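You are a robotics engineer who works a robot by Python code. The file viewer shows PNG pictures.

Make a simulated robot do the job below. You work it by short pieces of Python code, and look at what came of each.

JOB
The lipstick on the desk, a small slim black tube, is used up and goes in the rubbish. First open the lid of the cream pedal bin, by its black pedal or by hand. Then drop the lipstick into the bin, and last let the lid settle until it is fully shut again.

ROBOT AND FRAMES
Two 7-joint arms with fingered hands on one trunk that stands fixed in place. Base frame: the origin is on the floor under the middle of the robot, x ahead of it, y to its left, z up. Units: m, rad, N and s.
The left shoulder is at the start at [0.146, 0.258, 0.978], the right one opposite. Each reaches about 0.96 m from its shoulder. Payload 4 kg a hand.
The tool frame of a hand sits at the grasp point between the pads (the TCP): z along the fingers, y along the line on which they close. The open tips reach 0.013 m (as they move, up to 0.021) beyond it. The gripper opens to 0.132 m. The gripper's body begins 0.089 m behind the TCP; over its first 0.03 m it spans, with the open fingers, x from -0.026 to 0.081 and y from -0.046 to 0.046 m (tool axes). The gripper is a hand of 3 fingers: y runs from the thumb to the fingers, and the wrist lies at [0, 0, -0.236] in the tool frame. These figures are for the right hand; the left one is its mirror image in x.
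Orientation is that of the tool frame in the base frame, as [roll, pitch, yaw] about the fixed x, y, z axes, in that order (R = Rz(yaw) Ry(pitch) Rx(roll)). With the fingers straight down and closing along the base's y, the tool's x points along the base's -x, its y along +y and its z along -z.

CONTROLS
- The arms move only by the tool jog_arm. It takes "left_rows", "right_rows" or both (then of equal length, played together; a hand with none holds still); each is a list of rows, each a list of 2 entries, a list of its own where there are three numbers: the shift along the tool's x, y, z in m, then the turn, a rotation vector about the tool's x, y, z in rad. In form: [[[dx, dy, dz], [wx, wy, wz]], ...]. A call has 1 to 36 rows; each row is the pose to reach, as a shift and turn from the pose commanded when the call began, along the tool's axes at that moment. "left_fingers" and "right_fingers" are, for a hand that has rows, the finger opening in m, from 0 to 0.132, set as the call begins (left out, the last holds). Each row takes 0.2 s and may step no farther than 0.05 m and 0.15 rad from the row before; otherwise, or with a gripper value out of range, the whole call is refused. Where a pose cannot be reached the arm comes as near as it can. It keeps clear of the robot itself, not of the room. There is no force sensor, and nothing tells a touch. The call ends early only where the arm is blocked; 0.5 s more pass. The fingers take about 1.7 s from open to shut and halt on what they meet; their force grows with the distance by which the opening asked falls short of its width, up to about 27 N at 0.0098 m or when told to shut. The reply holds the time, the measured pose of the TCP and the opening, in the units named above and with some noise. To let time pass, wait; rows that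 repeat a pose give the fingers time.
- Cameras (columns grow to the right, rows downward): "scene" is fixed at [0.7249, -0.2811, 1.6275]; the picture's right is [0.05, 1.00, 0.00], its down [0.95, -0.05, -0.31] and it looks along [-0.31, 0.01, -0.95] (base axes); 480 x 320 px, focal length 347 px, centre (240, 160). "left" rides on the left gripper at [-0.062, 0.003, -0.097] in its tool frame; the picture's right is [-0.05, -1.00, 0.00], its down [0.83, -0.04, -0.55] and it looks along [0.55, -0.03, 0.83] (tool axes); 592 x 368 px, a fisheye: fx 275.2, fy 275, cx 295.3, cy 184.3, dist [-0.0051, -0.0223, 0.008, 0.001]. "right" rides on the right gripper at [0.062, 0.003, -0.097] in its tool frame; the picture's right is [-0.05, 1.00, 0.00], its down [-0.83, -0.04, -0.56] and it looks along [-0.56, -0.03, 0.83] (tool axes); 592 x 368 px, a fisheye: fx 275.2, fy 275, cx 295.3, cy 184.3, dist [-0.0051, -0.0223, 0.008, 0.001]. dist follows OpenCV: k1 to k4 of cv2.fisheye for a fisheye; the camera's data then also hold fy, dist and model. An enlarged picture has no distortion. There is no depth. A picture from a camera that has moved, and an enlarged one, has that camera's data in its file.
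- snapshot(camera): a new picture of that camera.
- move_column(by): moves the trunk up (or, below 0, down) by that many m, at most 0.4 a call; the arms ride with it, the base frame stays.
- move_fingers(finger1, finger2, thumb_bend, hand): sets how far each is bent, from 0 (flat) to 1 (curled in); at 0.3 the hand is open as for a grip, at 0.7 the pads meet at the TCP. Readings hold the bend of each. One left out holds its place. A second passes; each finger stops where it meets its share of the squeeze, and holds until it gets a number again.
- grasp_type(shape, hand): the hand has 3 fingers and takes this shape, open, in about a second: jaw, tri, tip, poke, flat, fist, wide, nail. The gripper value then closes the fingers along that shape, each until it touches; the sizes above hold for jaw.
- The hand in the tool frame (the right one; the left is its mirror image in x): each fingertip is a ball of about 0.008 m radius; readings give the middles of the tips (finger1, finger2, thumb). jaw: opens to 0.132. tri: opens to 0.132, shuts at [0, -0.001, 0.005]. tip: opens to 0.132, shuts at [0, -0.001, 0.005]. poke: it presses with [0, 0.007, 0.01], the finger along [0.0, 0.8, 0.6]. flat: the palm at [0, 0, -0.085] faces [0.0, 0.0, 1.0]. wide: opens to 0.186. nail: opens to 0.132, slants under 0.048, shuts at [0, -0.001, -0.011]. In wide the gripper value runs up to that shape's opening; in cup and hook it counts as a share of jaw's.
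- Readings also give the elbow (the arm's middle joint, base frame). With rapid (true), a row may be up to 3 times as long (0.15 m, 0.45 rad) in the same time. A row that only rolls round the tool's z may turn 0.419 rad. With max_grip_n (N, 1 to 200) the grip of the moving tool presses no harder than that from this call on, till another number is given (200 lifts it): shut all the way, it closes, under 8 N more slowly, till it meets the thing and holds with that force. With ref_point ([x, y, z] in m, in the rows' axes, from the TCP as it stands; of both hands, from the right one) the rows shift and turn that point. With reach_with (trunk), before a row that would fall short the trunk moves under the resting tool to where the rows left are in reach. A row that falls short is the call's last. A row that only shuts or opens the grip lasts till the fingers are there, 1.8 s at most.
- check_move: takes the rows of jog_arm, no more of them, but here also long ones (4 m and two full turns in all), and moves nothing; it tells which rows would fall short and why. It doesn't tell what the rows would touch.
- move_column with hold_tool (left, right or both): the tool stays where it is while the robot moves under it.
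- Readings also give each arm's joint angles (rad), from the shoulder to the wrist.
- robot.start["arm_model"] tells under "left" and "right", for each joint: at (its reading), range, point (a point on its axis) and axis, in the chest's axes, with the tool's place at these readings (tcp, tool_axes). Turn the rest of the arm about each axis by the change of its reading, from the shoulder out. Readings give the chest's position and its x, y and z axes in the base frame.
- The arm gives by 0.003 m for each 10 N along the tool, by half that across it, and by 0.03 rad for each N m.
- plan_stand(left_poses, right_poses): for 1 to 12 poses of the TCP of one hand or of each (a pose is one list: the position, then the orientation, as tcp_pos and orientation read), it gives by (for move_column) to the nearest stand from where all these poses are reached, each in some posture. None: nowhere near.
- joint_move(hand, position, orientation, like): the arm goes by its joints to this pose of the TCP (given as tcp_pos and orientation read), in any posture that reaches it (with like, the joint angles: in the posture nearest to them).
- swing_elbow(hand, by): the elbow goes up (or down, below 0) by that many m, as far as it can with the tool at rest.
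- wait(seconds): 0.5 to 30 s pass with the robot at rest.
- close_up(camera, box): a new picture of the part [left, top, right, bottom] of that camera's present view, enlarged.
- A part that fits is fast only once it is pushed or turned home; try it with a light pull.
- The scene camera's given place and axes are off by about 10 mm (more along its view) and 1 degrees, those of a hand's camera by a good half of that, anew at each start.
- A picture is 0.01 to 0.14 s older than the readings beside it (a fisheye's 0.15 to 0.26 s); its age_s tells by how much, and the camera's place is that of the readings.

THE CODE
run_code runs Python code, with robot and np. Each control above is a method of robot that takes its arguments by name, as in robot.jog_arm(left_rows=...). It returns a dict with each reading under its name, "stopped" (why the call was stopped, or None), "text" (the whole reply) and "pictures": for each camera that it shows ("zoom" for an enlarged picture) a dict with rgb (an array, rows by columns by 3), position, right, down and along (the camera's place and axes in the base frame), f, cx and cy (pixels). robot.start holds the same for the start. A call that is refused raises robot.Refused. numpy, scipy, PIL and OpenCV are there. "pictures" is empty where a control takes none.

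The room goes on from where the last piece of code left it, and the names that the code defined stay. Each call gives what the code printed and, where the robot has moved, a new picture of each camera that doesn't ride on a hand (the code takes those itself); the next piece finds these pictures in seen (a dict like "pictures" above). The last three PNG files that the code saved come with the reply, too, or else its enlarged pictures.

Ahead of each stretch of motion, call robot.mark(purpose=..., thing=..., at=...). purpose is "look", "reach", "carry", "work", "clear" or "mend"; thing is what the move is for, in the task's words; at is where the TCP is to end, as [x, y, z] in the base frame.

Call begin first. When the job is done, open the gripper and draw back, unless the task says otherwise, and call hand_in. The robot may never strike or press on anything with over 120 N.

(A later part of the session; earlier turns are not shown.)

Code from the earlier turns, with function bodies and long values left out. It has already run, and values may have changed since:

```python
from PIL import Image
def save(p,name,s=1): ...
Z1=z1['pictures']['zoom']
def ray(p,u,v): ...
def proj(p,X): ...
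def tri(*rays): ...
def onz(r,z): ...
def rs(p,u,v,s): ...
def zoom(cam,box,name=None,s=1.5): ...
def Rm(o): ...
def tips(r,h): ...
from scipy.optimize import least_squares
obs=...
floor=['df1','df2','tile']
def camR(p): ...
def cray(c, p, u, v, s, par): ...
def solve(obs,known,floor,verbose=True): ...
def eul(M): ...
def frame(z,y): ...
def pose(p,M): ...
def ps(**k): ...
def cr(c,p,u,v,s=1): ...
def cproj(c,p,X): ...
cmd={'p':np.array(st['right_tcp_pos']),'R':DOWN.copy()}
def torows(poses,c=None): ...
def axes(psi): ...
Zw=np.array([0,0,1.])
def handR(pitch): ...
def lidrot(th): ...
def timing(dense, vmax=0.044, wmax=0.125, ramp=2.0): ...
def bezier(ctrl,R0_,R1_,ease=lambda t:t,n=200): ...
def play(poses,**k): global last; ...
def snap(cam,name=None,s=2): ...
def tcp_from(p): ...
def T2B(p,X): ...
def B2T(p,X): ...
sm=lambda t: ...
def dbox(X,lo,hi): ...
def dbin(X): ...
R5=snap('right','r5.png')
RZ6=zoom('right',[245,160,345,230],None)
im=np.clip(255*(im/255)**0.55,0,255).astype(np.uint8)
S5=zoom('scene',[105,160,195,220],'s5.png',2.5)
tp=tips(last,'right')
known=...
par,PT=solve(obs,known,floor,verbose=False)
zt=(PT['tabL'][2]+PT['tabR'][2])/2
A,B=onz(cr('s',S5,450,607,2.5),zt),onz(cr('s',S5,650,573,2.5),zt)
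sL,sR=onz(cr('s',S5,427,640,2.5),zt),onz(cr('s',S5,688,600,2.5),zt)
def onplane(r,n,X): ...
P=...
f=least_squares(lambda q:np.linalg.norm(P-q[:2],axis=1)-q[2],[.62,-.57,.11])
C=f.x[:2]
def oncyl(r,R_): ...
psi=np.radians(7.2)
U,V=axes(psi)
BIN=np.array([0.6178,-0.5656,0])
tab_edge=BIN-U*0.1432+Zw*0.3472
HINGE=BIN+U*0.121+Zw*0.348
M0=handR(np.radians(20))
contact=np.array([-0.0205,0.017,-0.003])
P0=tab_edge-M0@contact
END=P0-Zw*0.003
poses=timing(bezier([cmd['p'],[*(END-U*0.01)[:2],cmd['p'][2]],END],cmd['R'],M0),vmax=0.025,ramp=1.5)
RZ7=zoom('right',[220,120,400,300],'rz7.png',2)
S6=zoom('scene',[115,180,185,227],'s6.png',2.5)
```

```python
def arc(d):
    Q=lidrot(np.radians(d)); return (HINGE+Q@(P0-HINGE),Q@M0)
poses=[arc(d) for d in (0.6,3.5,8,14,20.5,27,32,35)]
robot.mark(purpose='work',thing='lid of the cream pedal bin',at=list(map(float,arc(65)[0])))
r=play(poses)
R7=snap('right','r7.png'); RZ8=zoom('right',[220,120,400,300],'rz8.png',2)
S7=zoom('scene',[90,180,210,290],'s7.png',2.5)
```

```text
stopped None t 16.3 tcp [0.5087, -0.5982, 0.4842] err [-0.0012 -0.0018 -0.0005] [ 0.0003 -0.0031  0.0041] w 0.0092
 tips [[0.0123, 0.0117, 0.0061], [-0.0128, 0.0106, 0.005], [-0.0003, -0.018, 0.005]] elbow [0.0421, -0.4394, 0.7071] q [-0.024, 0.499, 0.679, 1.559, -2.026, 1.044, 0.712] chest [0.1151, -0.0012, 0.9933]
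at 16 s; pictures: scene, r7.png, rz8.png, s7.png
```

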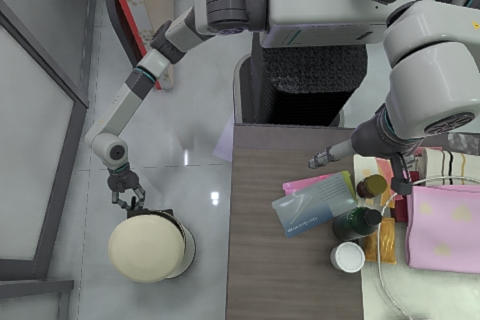

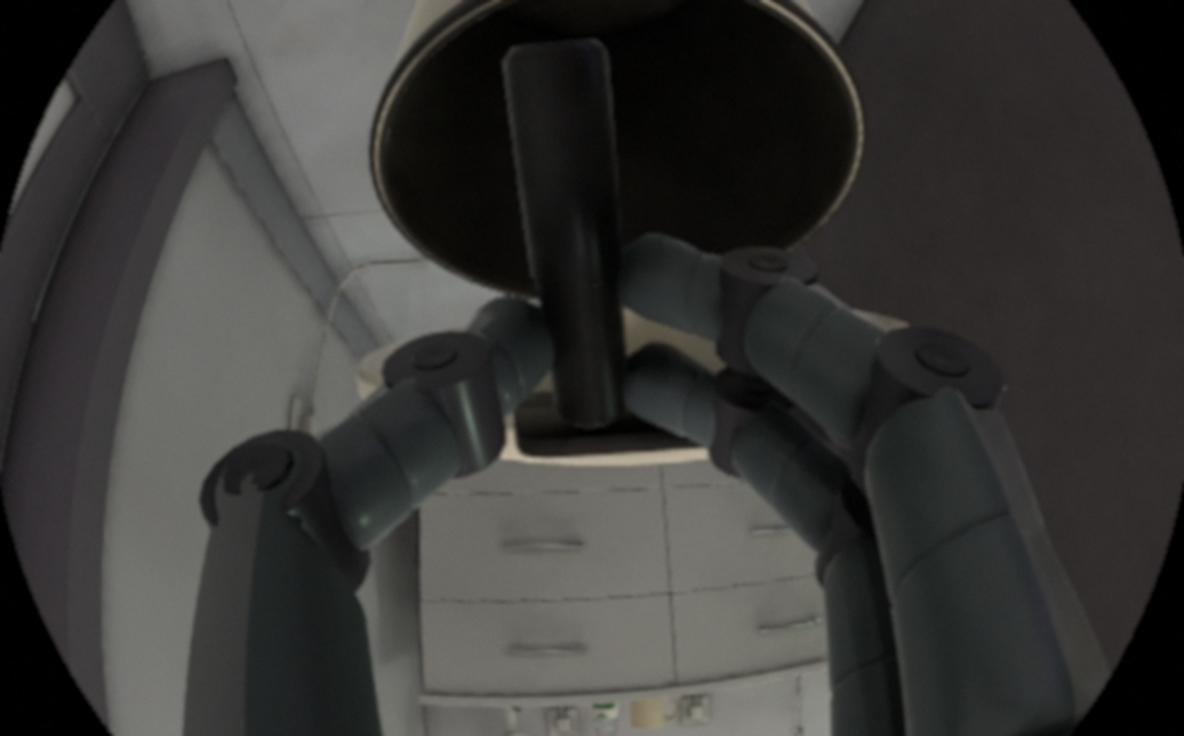

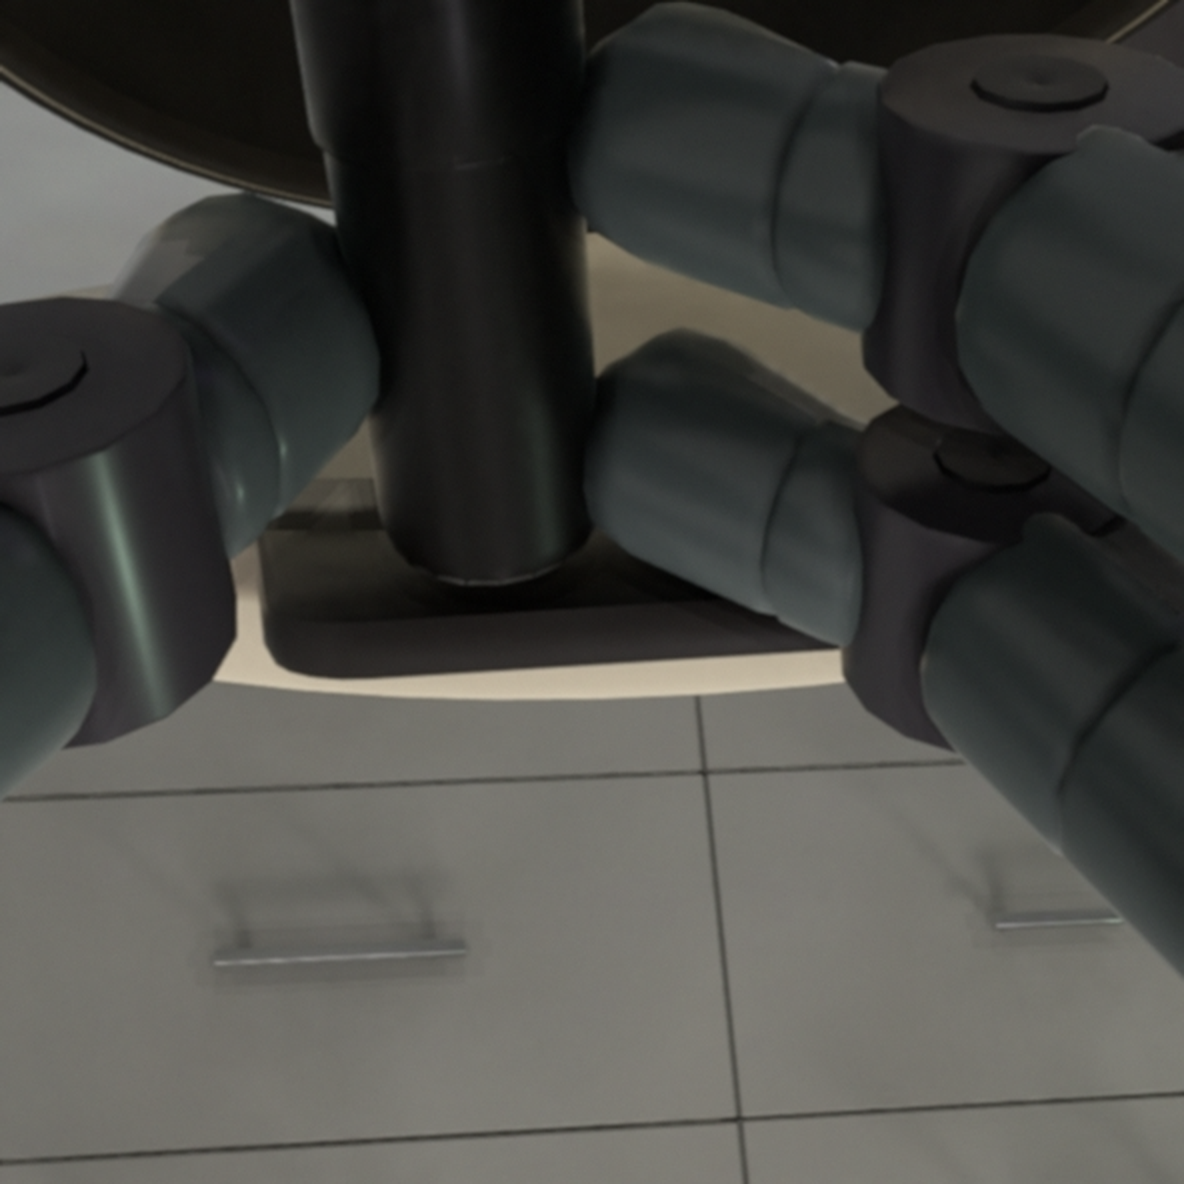

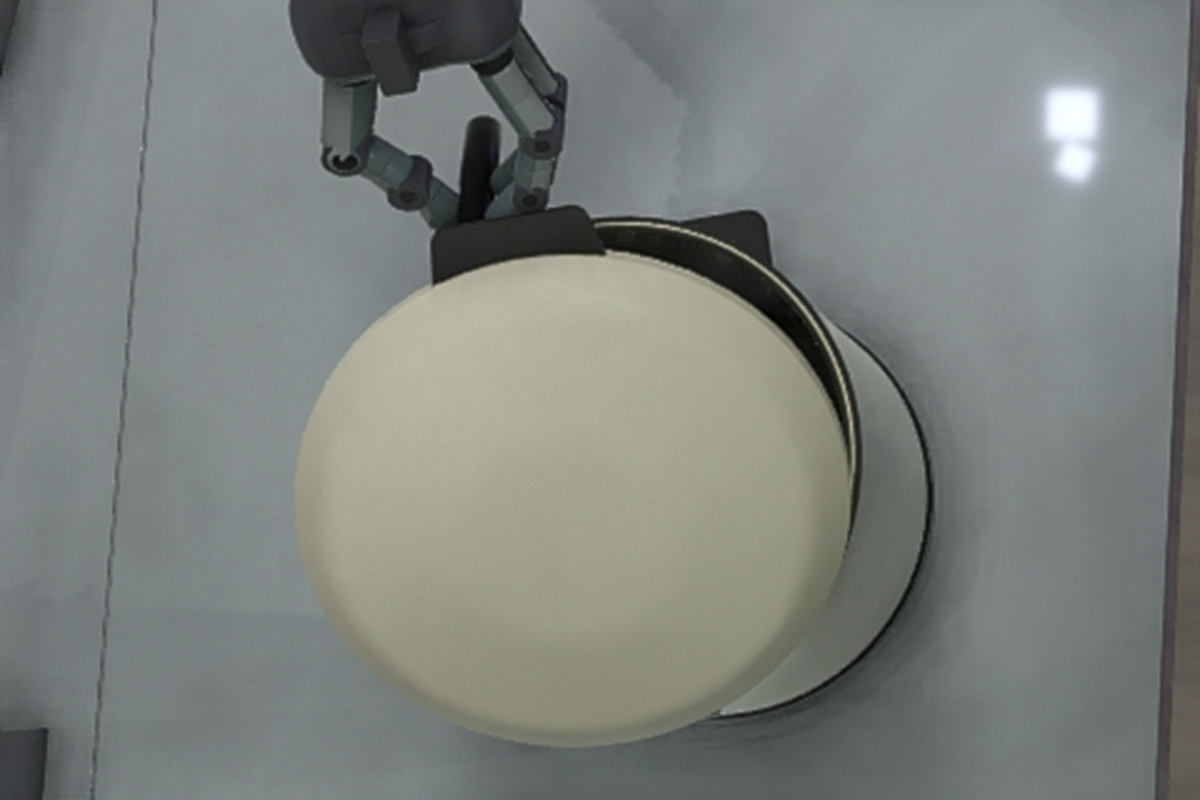

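```python
def toolplane(p,u,v,s,x):
    a,M=tcp_from(p); return B2T(p,onplane(cr('r',p,u,v,s),M[:,0],a+M[:,0]*x))
for x in (-0.019,-0.0205,-0.022,-0.025,-0.028):
    print(x,'before',toolplane(RZ7,500,737,2,x),'now',toolplane(RZ8,500,612,2,x),toolplane(RZ8,760,600,2,x))
for nm,ph,pz,uvs,uvh,rr in [('before',S6,RZ7,(520,417),(500,795),None),('now',S7,RZ8,(500,217),(500,669),None)]:
    # top front edge line: intersect the hand ray with the plane spanned by the scene rays along the edge
    if nm=='before': a,b=cr('s',S6,420,433,2.5),cr('s',S6,660,392,2.5)
    else: a,b=cr('s',S7,455,224,2.5),cr('s',S7,565,206,2.5)
    n=np.cross(a[1],b[1]); X=onplane(cr('r',pz,*uvh,2),n,a[0]); print(nm,X,B2T(pz,X),'r',np.hypot((X-HINGE)@U,(X-HINGE)[2]),'ang',np.degrees(np.arctan2((X-HINGE)[2],-(X-HINGE)@U)))
print(B2T(RZ7,cmd['p']*0+END),B2T(RZ8,cmd['p']))
```

```text
-0.019 before [-0.019  -0.0032 -0.0138] now [-0.019  -0.003  -0.0018] [-0.019   0.0146 -0.0022]
-0.0205 before [-0.0205 -0.0032 -0.0122] now [-0.0205 -0.003  -0.    ] [-0.0205  0.0149 -0.0004]
-0.022 before [-0.022  -0.0033 -0.0107] now [-0.022  -0.0031  0.0018] [-0.022   0.0152  0.0014]
-0.025 before [-0.025  -0.0034 -0.0076] now [-0.025  -0.0032  0.0054] [-0.025   0.0158  0.005 ]
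-0.028 before [-0.028  -0.0036 -0.0045] now [-0.028  -0.0033  0.0089] [-0.028   0.0164  0.0085]
before [ 0.4786 -0.6029  0.3535] [-0.0323 -0.0039 -0.0058] r 0.26385262222274214 ang 1.1991029975898992
now [ 0.523  -0.5977  0.4984] [-0.0216 -0.0032 -0.0047] r 0.2656911005102097 ang 34.4647213640776
[-0.0029 -0.0011  0.0002] [-0.0032 -0.0002 -0.0008]
at 16 s; pictures: none, as the robot has not moved
```

```python
def arc(d,inw=0.0):
    Q=lidrot(np.radians(d)); return (HINGE+Q@(P0+U*inw-HINGE),Q@M0)
poses=[arc(d,0.0015*(d-35)/33) for d in (37.5,42.5,49,55.5,61.5,66,68)]
t=robot.check_move(right_rows=torows(poses))['text']; print(t)
if t.startswith('every row'):
    robot.mark(purpose='work',thing='lid of the cream pedal bin',at=list(map(float,poses[-1][0])))
    r=play(poses)
    R8=snap('right','r8.png'); RZ9=zoom('right',[220,120,400,300],'rz9.png',1.5)
    S8=zoom('scene',[80,185,210,305],'s8.png',2.5)
    lc=cmd['p']+cmd['R']@np.array([0.018,-0.003,0.006]); print('lipstick centre vs bin',(lc-BIN)@U,(lc-BIN)@V,lc[2])
```

```text
every row is in reach
right fingertips at the last pose, as now bent (base frame): [[0.608, -0.574, 0.58], [0.632, -0.572, 0.582], [0.623, -0.601, 0.582]]
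stopped None t 18.2 tcp [0.6212, -0.583, 0.5877] err [-0.0002 -0.0007  0.0001] [-0.0007 -0.0011 -0.0029] w 0.0092
 tips [[0.012, 0.0103, 0.0063], [-0.0128, 0.0106, 0.005], [-0.0003, -0.018, 0.005]] elbow [0.2407, -0.5224, 0.7856] q [0.735, 0.881, 0.089, 1.286, -2.325, 1.712, 1.166] chest [0.1165, -0.0026, 0.9929]
lipstick centre vs bin -0.016313350543926193 -0.019999999999999952 0.5809333652537442
at 18 s; pictures: scene, r8.png, rz9.png, s8.png
```

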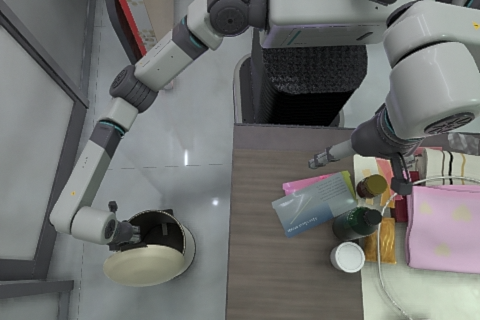

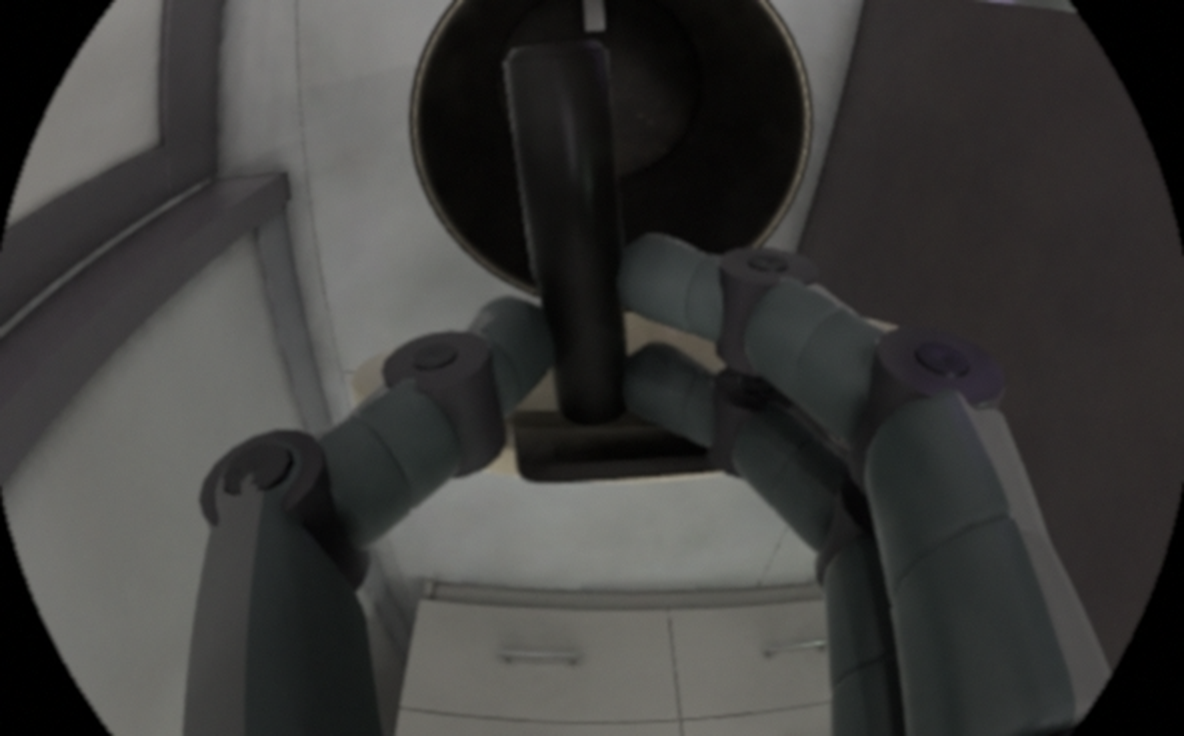

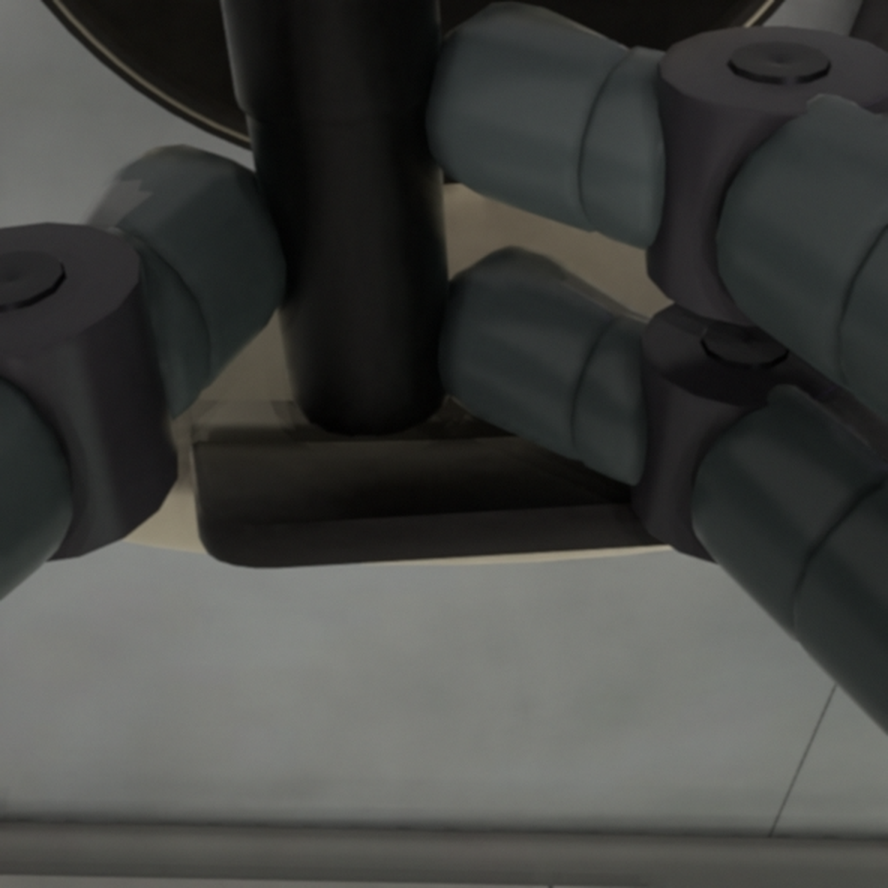

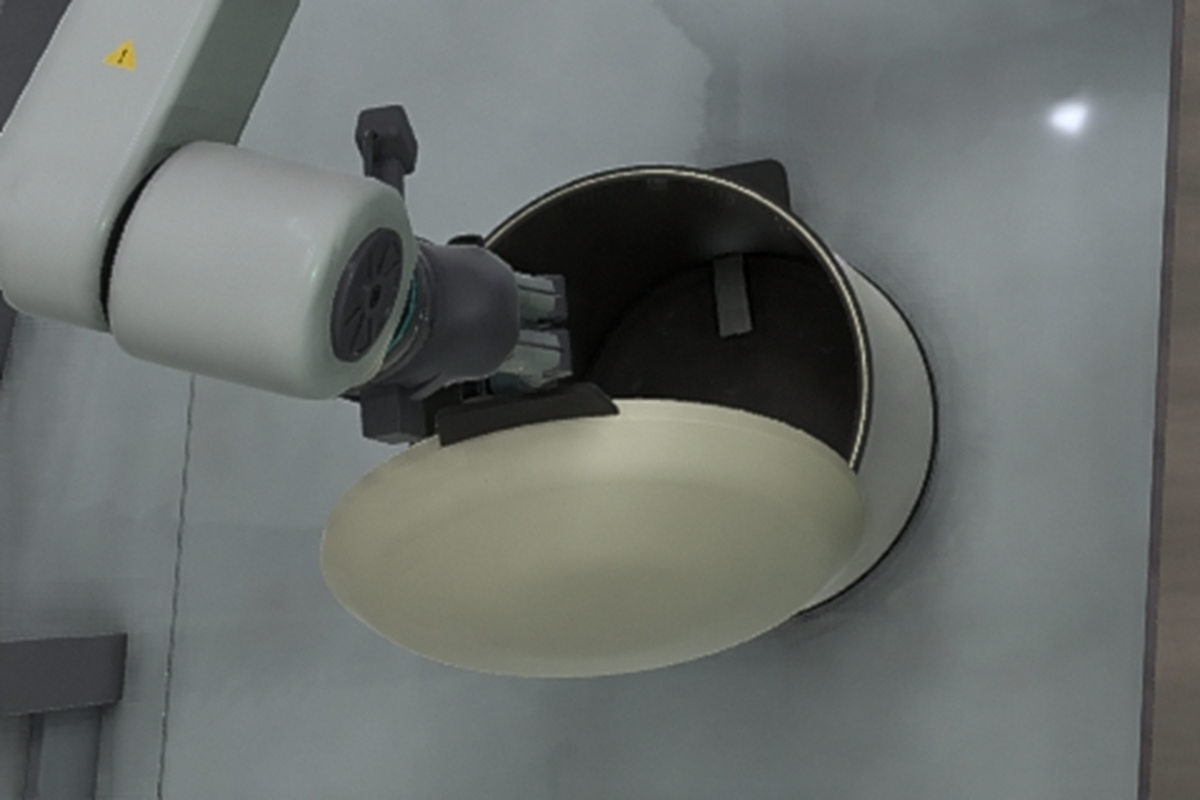

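```python
robot.mark(purpose='carry',thing='lipstick',at=list(map(float,cmd['p'])))
r=play([(cmd['p'],cmd['R'])]*2,right_fingers=0.034)
R9=snap('right','r9.png')
def bright(p,name,g=0.5,s=2):
    im=np.asarray(p['rgb']).astype(float); im=np.clip(255*(im/255)**g,0,255).astype(np.uint8)
    Image.fromarray(im).resize((int(im.shape[1]*s),int(im.shape[0]*s)),Image.LANCZOS).save(name)
RZ10=zoom('right',[230,0,380,130]); bright(RZ10,'rz10.png',0.5,1.5)
S9=zoom('scene',[110,195,210,275]); bright(S9,'s9.png',0.55,2.5)
```

```text
stopped None t 19.7 tcp [0.6212, -0.5829, 0.5871] err [-0.0002 -0.0006 -0.0005] [-0.0017 -0.0051 -0.0019] w 0.0354
 tips [[0.0117, 0.0253, 0.0047], [-0.0122, 0.0266, 0.0059], [-0.0003, -0.0265, 0.0049]] elbow [0.2407, -0.5224, 0.7856] q [0.731, 0.881, 0.091, 1.286, -2.323, 1.71, 1.166] chest [0.1164, -0.0024, 0.9929]
at 20 s; pictures: scene, r9.png, rz10.png, s9.png
```

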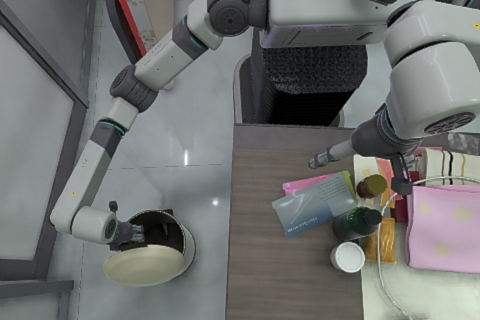

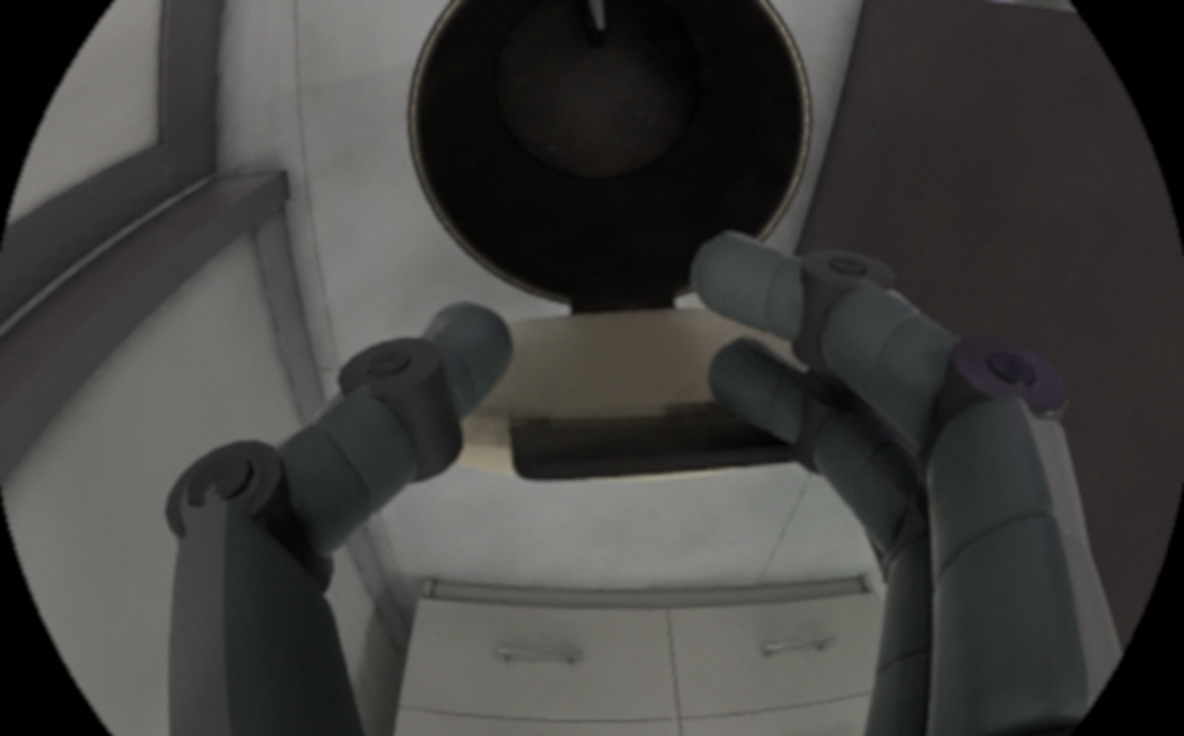

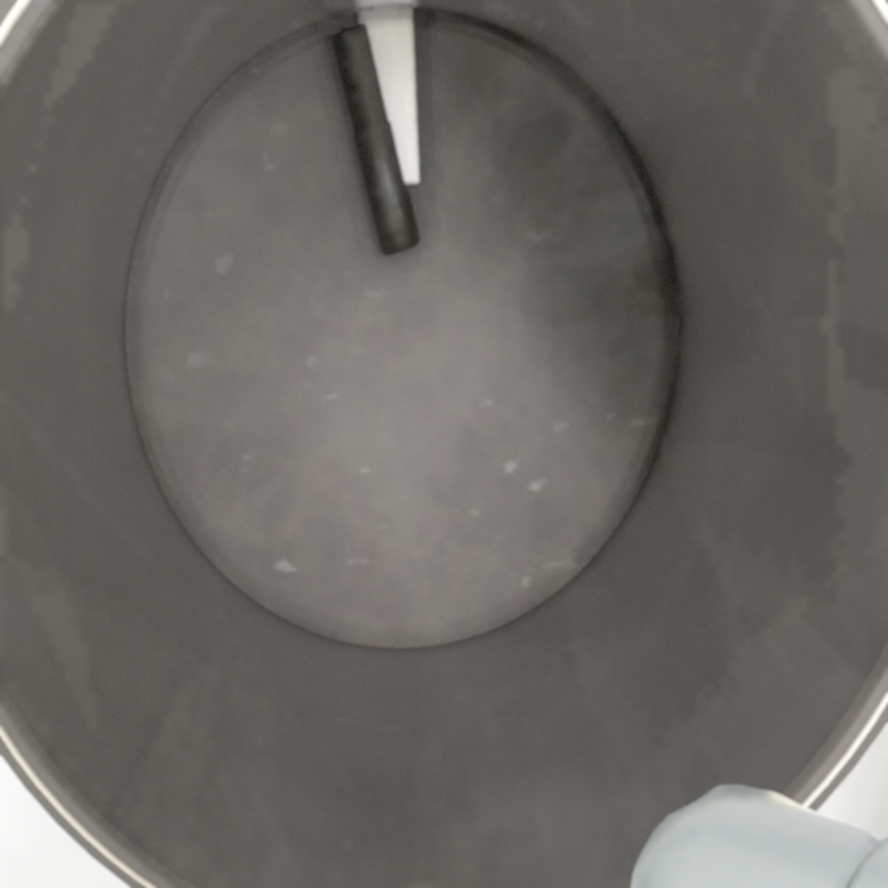

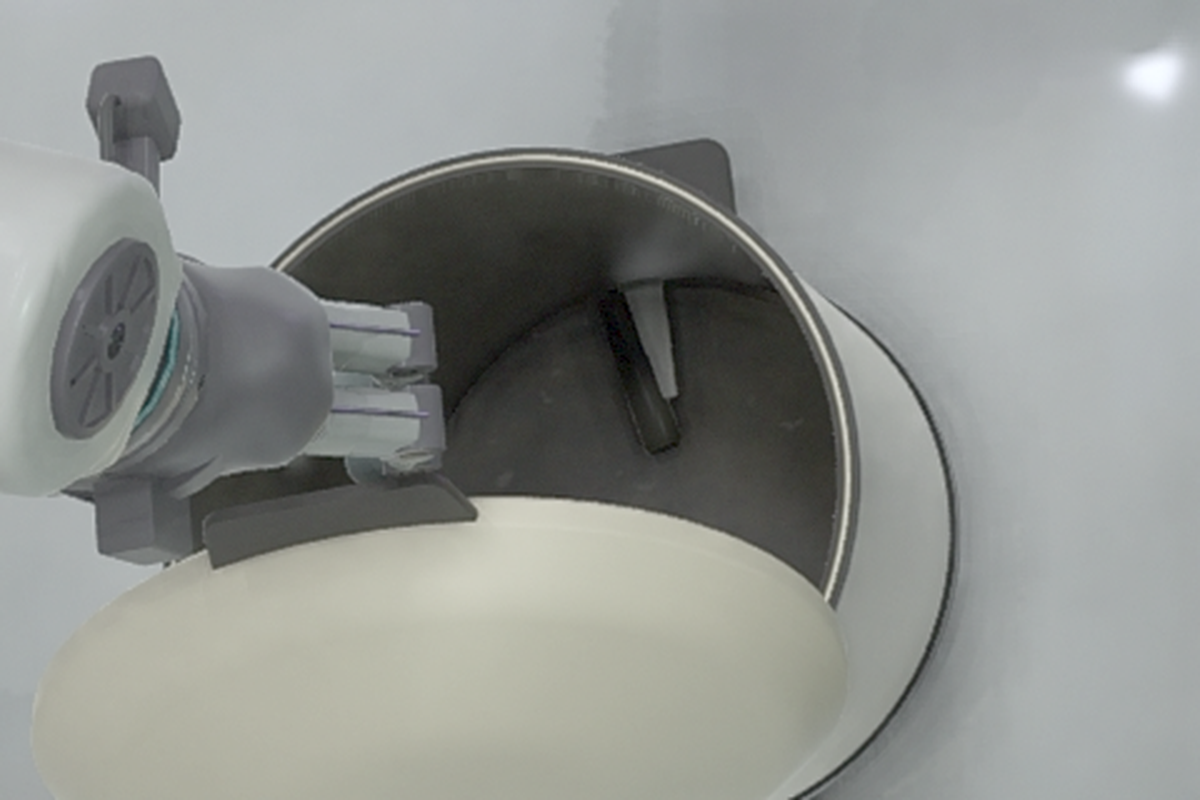

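```python
poses=[arc(d,0.0015*max(0,d-35)/33) for d in (66,61.5,55.5,49,42.5,36,30,26,24)]
t=robot.check_move(right_rows=torows(poses))['text']; print(t)
if t.startswith('every row'):
    robot.mark(purpose='work',thing='lid of the cream pedal bin',at=list(map(float,P0)))
    r=play(poses)
    R10=snap('right','r10.png')
    S10=zoom('scene',[80,170,210,290],'s10.png',2.5)
```

```text
every row is in reach
right fingertips at the last pose, as now bent (base frame): [[0.48, -0.576, 0.425], [0.497, -0.571, 0.442], [0.494, -0.625, 0.434]]
stopped None t 22.0 tcp [0.4881, -0.6, 0.4375] err [-0.0001 -0.0009 -0.0004] [-0.0005  0.0008 -0.002 ] w 0.0346
 tips [[0.0117, 0.0253, 0.0047], [-0.0123, 0.0259, 0.0051], [-0.0003, -0.0265, 0.0049]] elbow [0.0293, -0.393, 0.6875] q [-0.03, 0.353, 0.7, 1.407, -1.77, 0.878, 0.3] chest [0.1146, -0.0024, 0.9937]
at 22 s; pictures: scene, r10.png, s10.png
```

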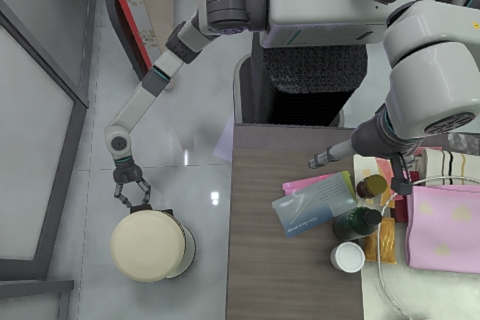

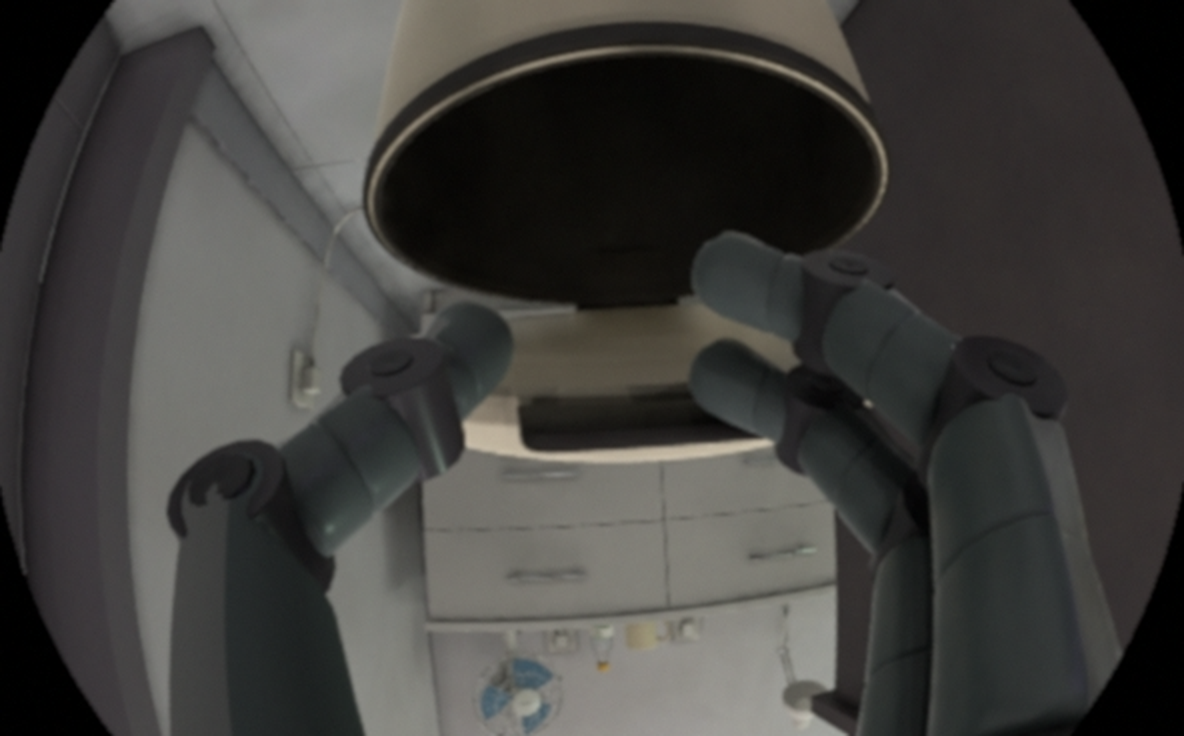

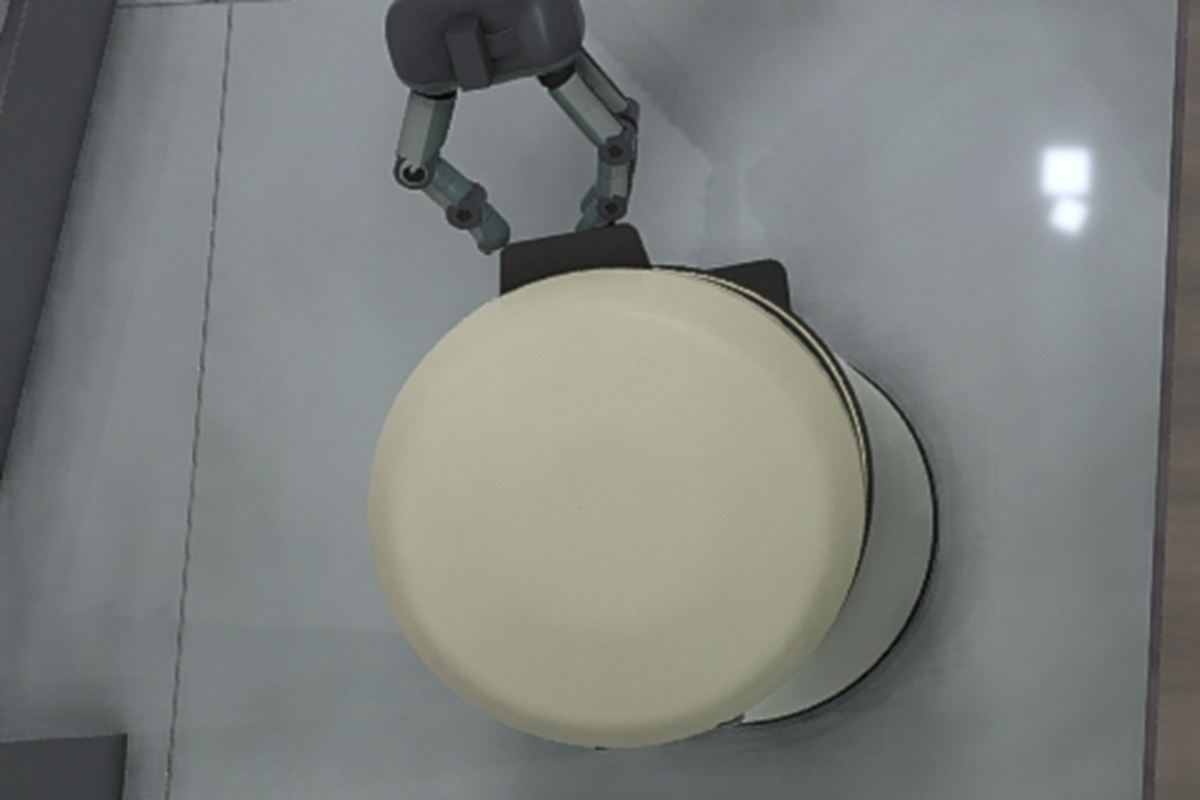

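```python
poses=[arc(d) for d in (21.5,16.5,10.5,5.5,2,0)]
pe,Me=arc(-1.2); poses+= [(pe-U*0.003,M0),(pe-U*0.014-Zw*0.002,M0)]
robot.mark(purpose='work',thing='lid of the cream pedal bin',at=list(map(float,poses[-1][0])))
r=play(poses)
OUT=P0-U*0.12+Zw*0.035
poses=timing(bezier([cmd['p'],cmd['p']-U*0.06,OUT],M0,handR(np.radians(28))),vmax=0.035,ramp=2)
t=robot.check_move(right_rows=torows(poses))['text']; print(t)
if t.startswith('every row') and r['stopped'] is None:
    robot.mark(purpose='clear',thing='lid of the cream pedal bin',at=list(map(float,OUT)))
    r=play(poses,right_fingers=0.132)
R11=snap('right','r11.png')
RZ11=zoom('right',[220,110,400,260]); bright(RZ11,'rz11.png',0.7,2)
Z11=zoom('scene',[100,190,220,295],'z11.png',1.5)
```

```text
stopped None t 24.0 tcp [0.4593, -0.6044, 0.3197] err [-0.001  -0.0018  0.0004] [-0.0026  0.0017 -0.0041] w 0.0349
 tips [[0.0117, 0.0253, 0.0047], [-0.0123, 0.0259, 0.0051], [-0.0003, -0.0265, 0.0049]] elbow [0.1399, -0.3763, 0.6576] q [0.344, 0.279, 0.88, 0.531, -1.239, 1.134, -0.791] chest [0.1147, -0.0012, 0.9927]
every row is in reach
right fingertips at the last pose, as now bent (base frame): [[0.35, -0.592, 0.348], [0.361, -0.591, 0.369], [0.361, -0.642, 0.359]]
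stopped None t 25.8 tcp [0.3537, -0.6159, 0.3615] err [-0.0009  0.0001 -0.0004] [ 0.0045 -0.0019  0.0038] w 0.131
 tips [[0.0118, 0.0748, 0.0043], [-0.0125, 0.0742, 0.0051], [-0.0001, -0.0748, 0.0037]] elbow [0.0287, -0.3423, 0.667] q [0.012, 0.173, 0.929, 0.981, -1.304, 1.11, -0.515] chest [0.114, -0.0013, 0.9924]
at 26 s; pictures: scene, r11.png, rz11.png, z11.png
```

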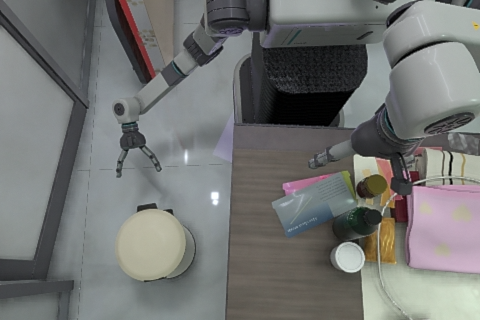

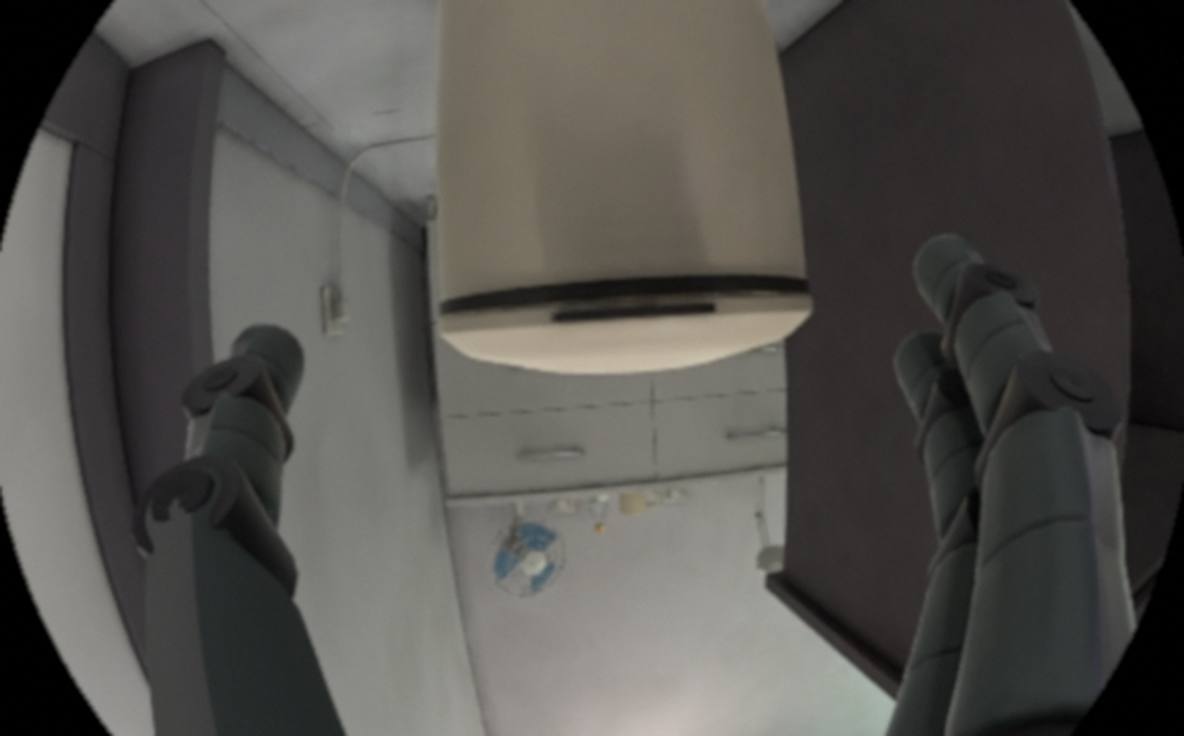

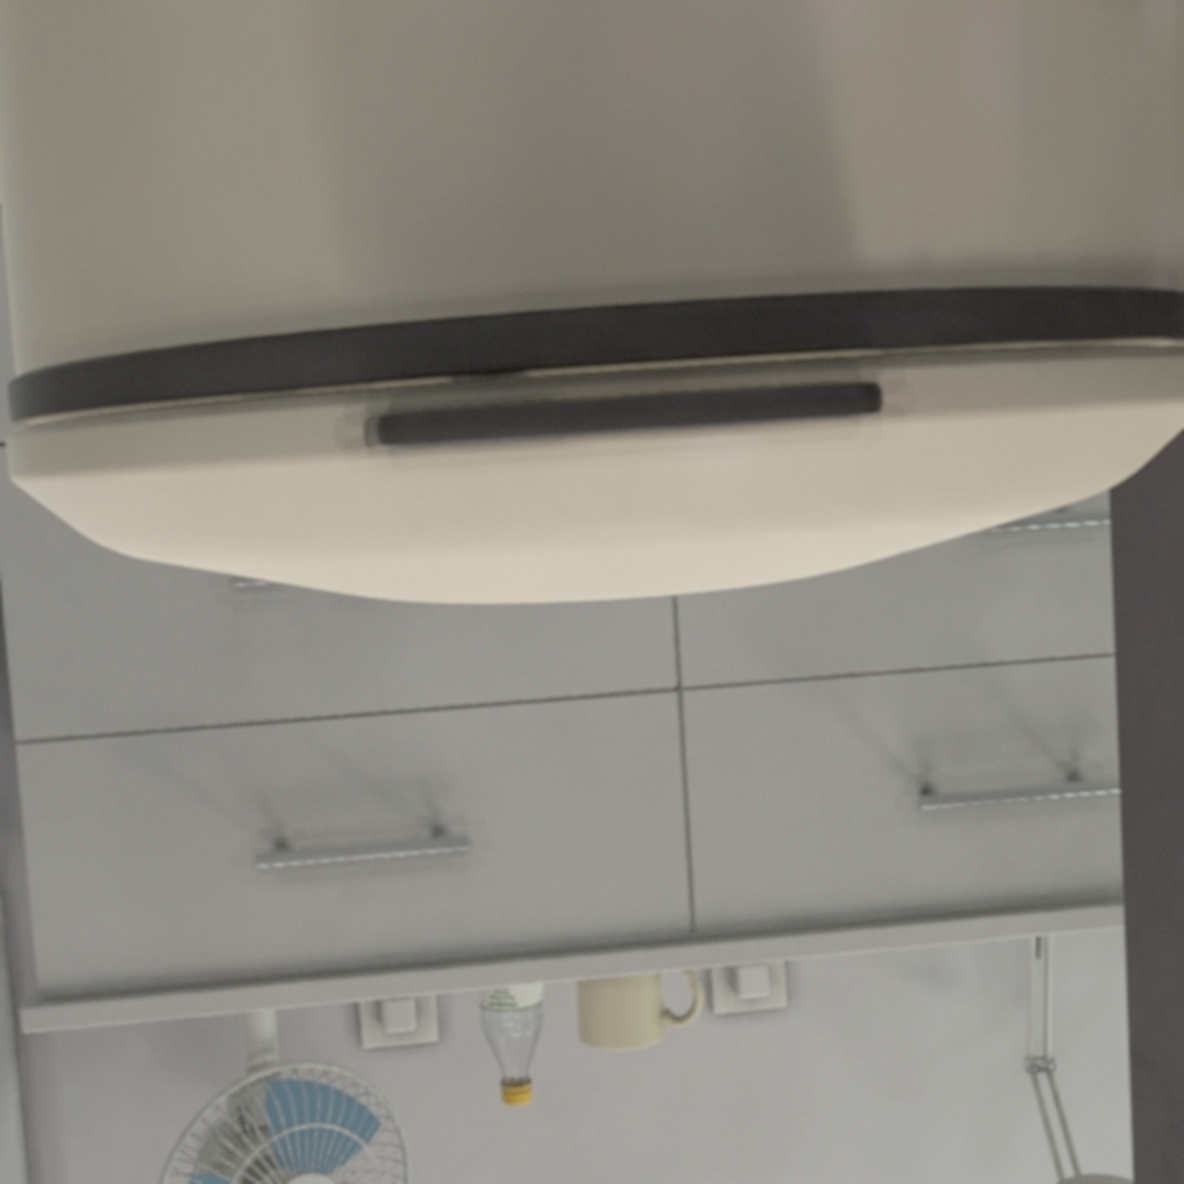

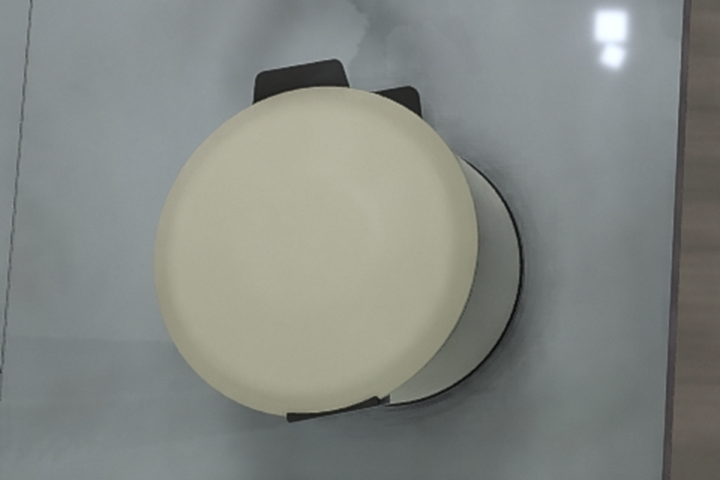

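Request:
hand_in()

```text
Handed in.
```

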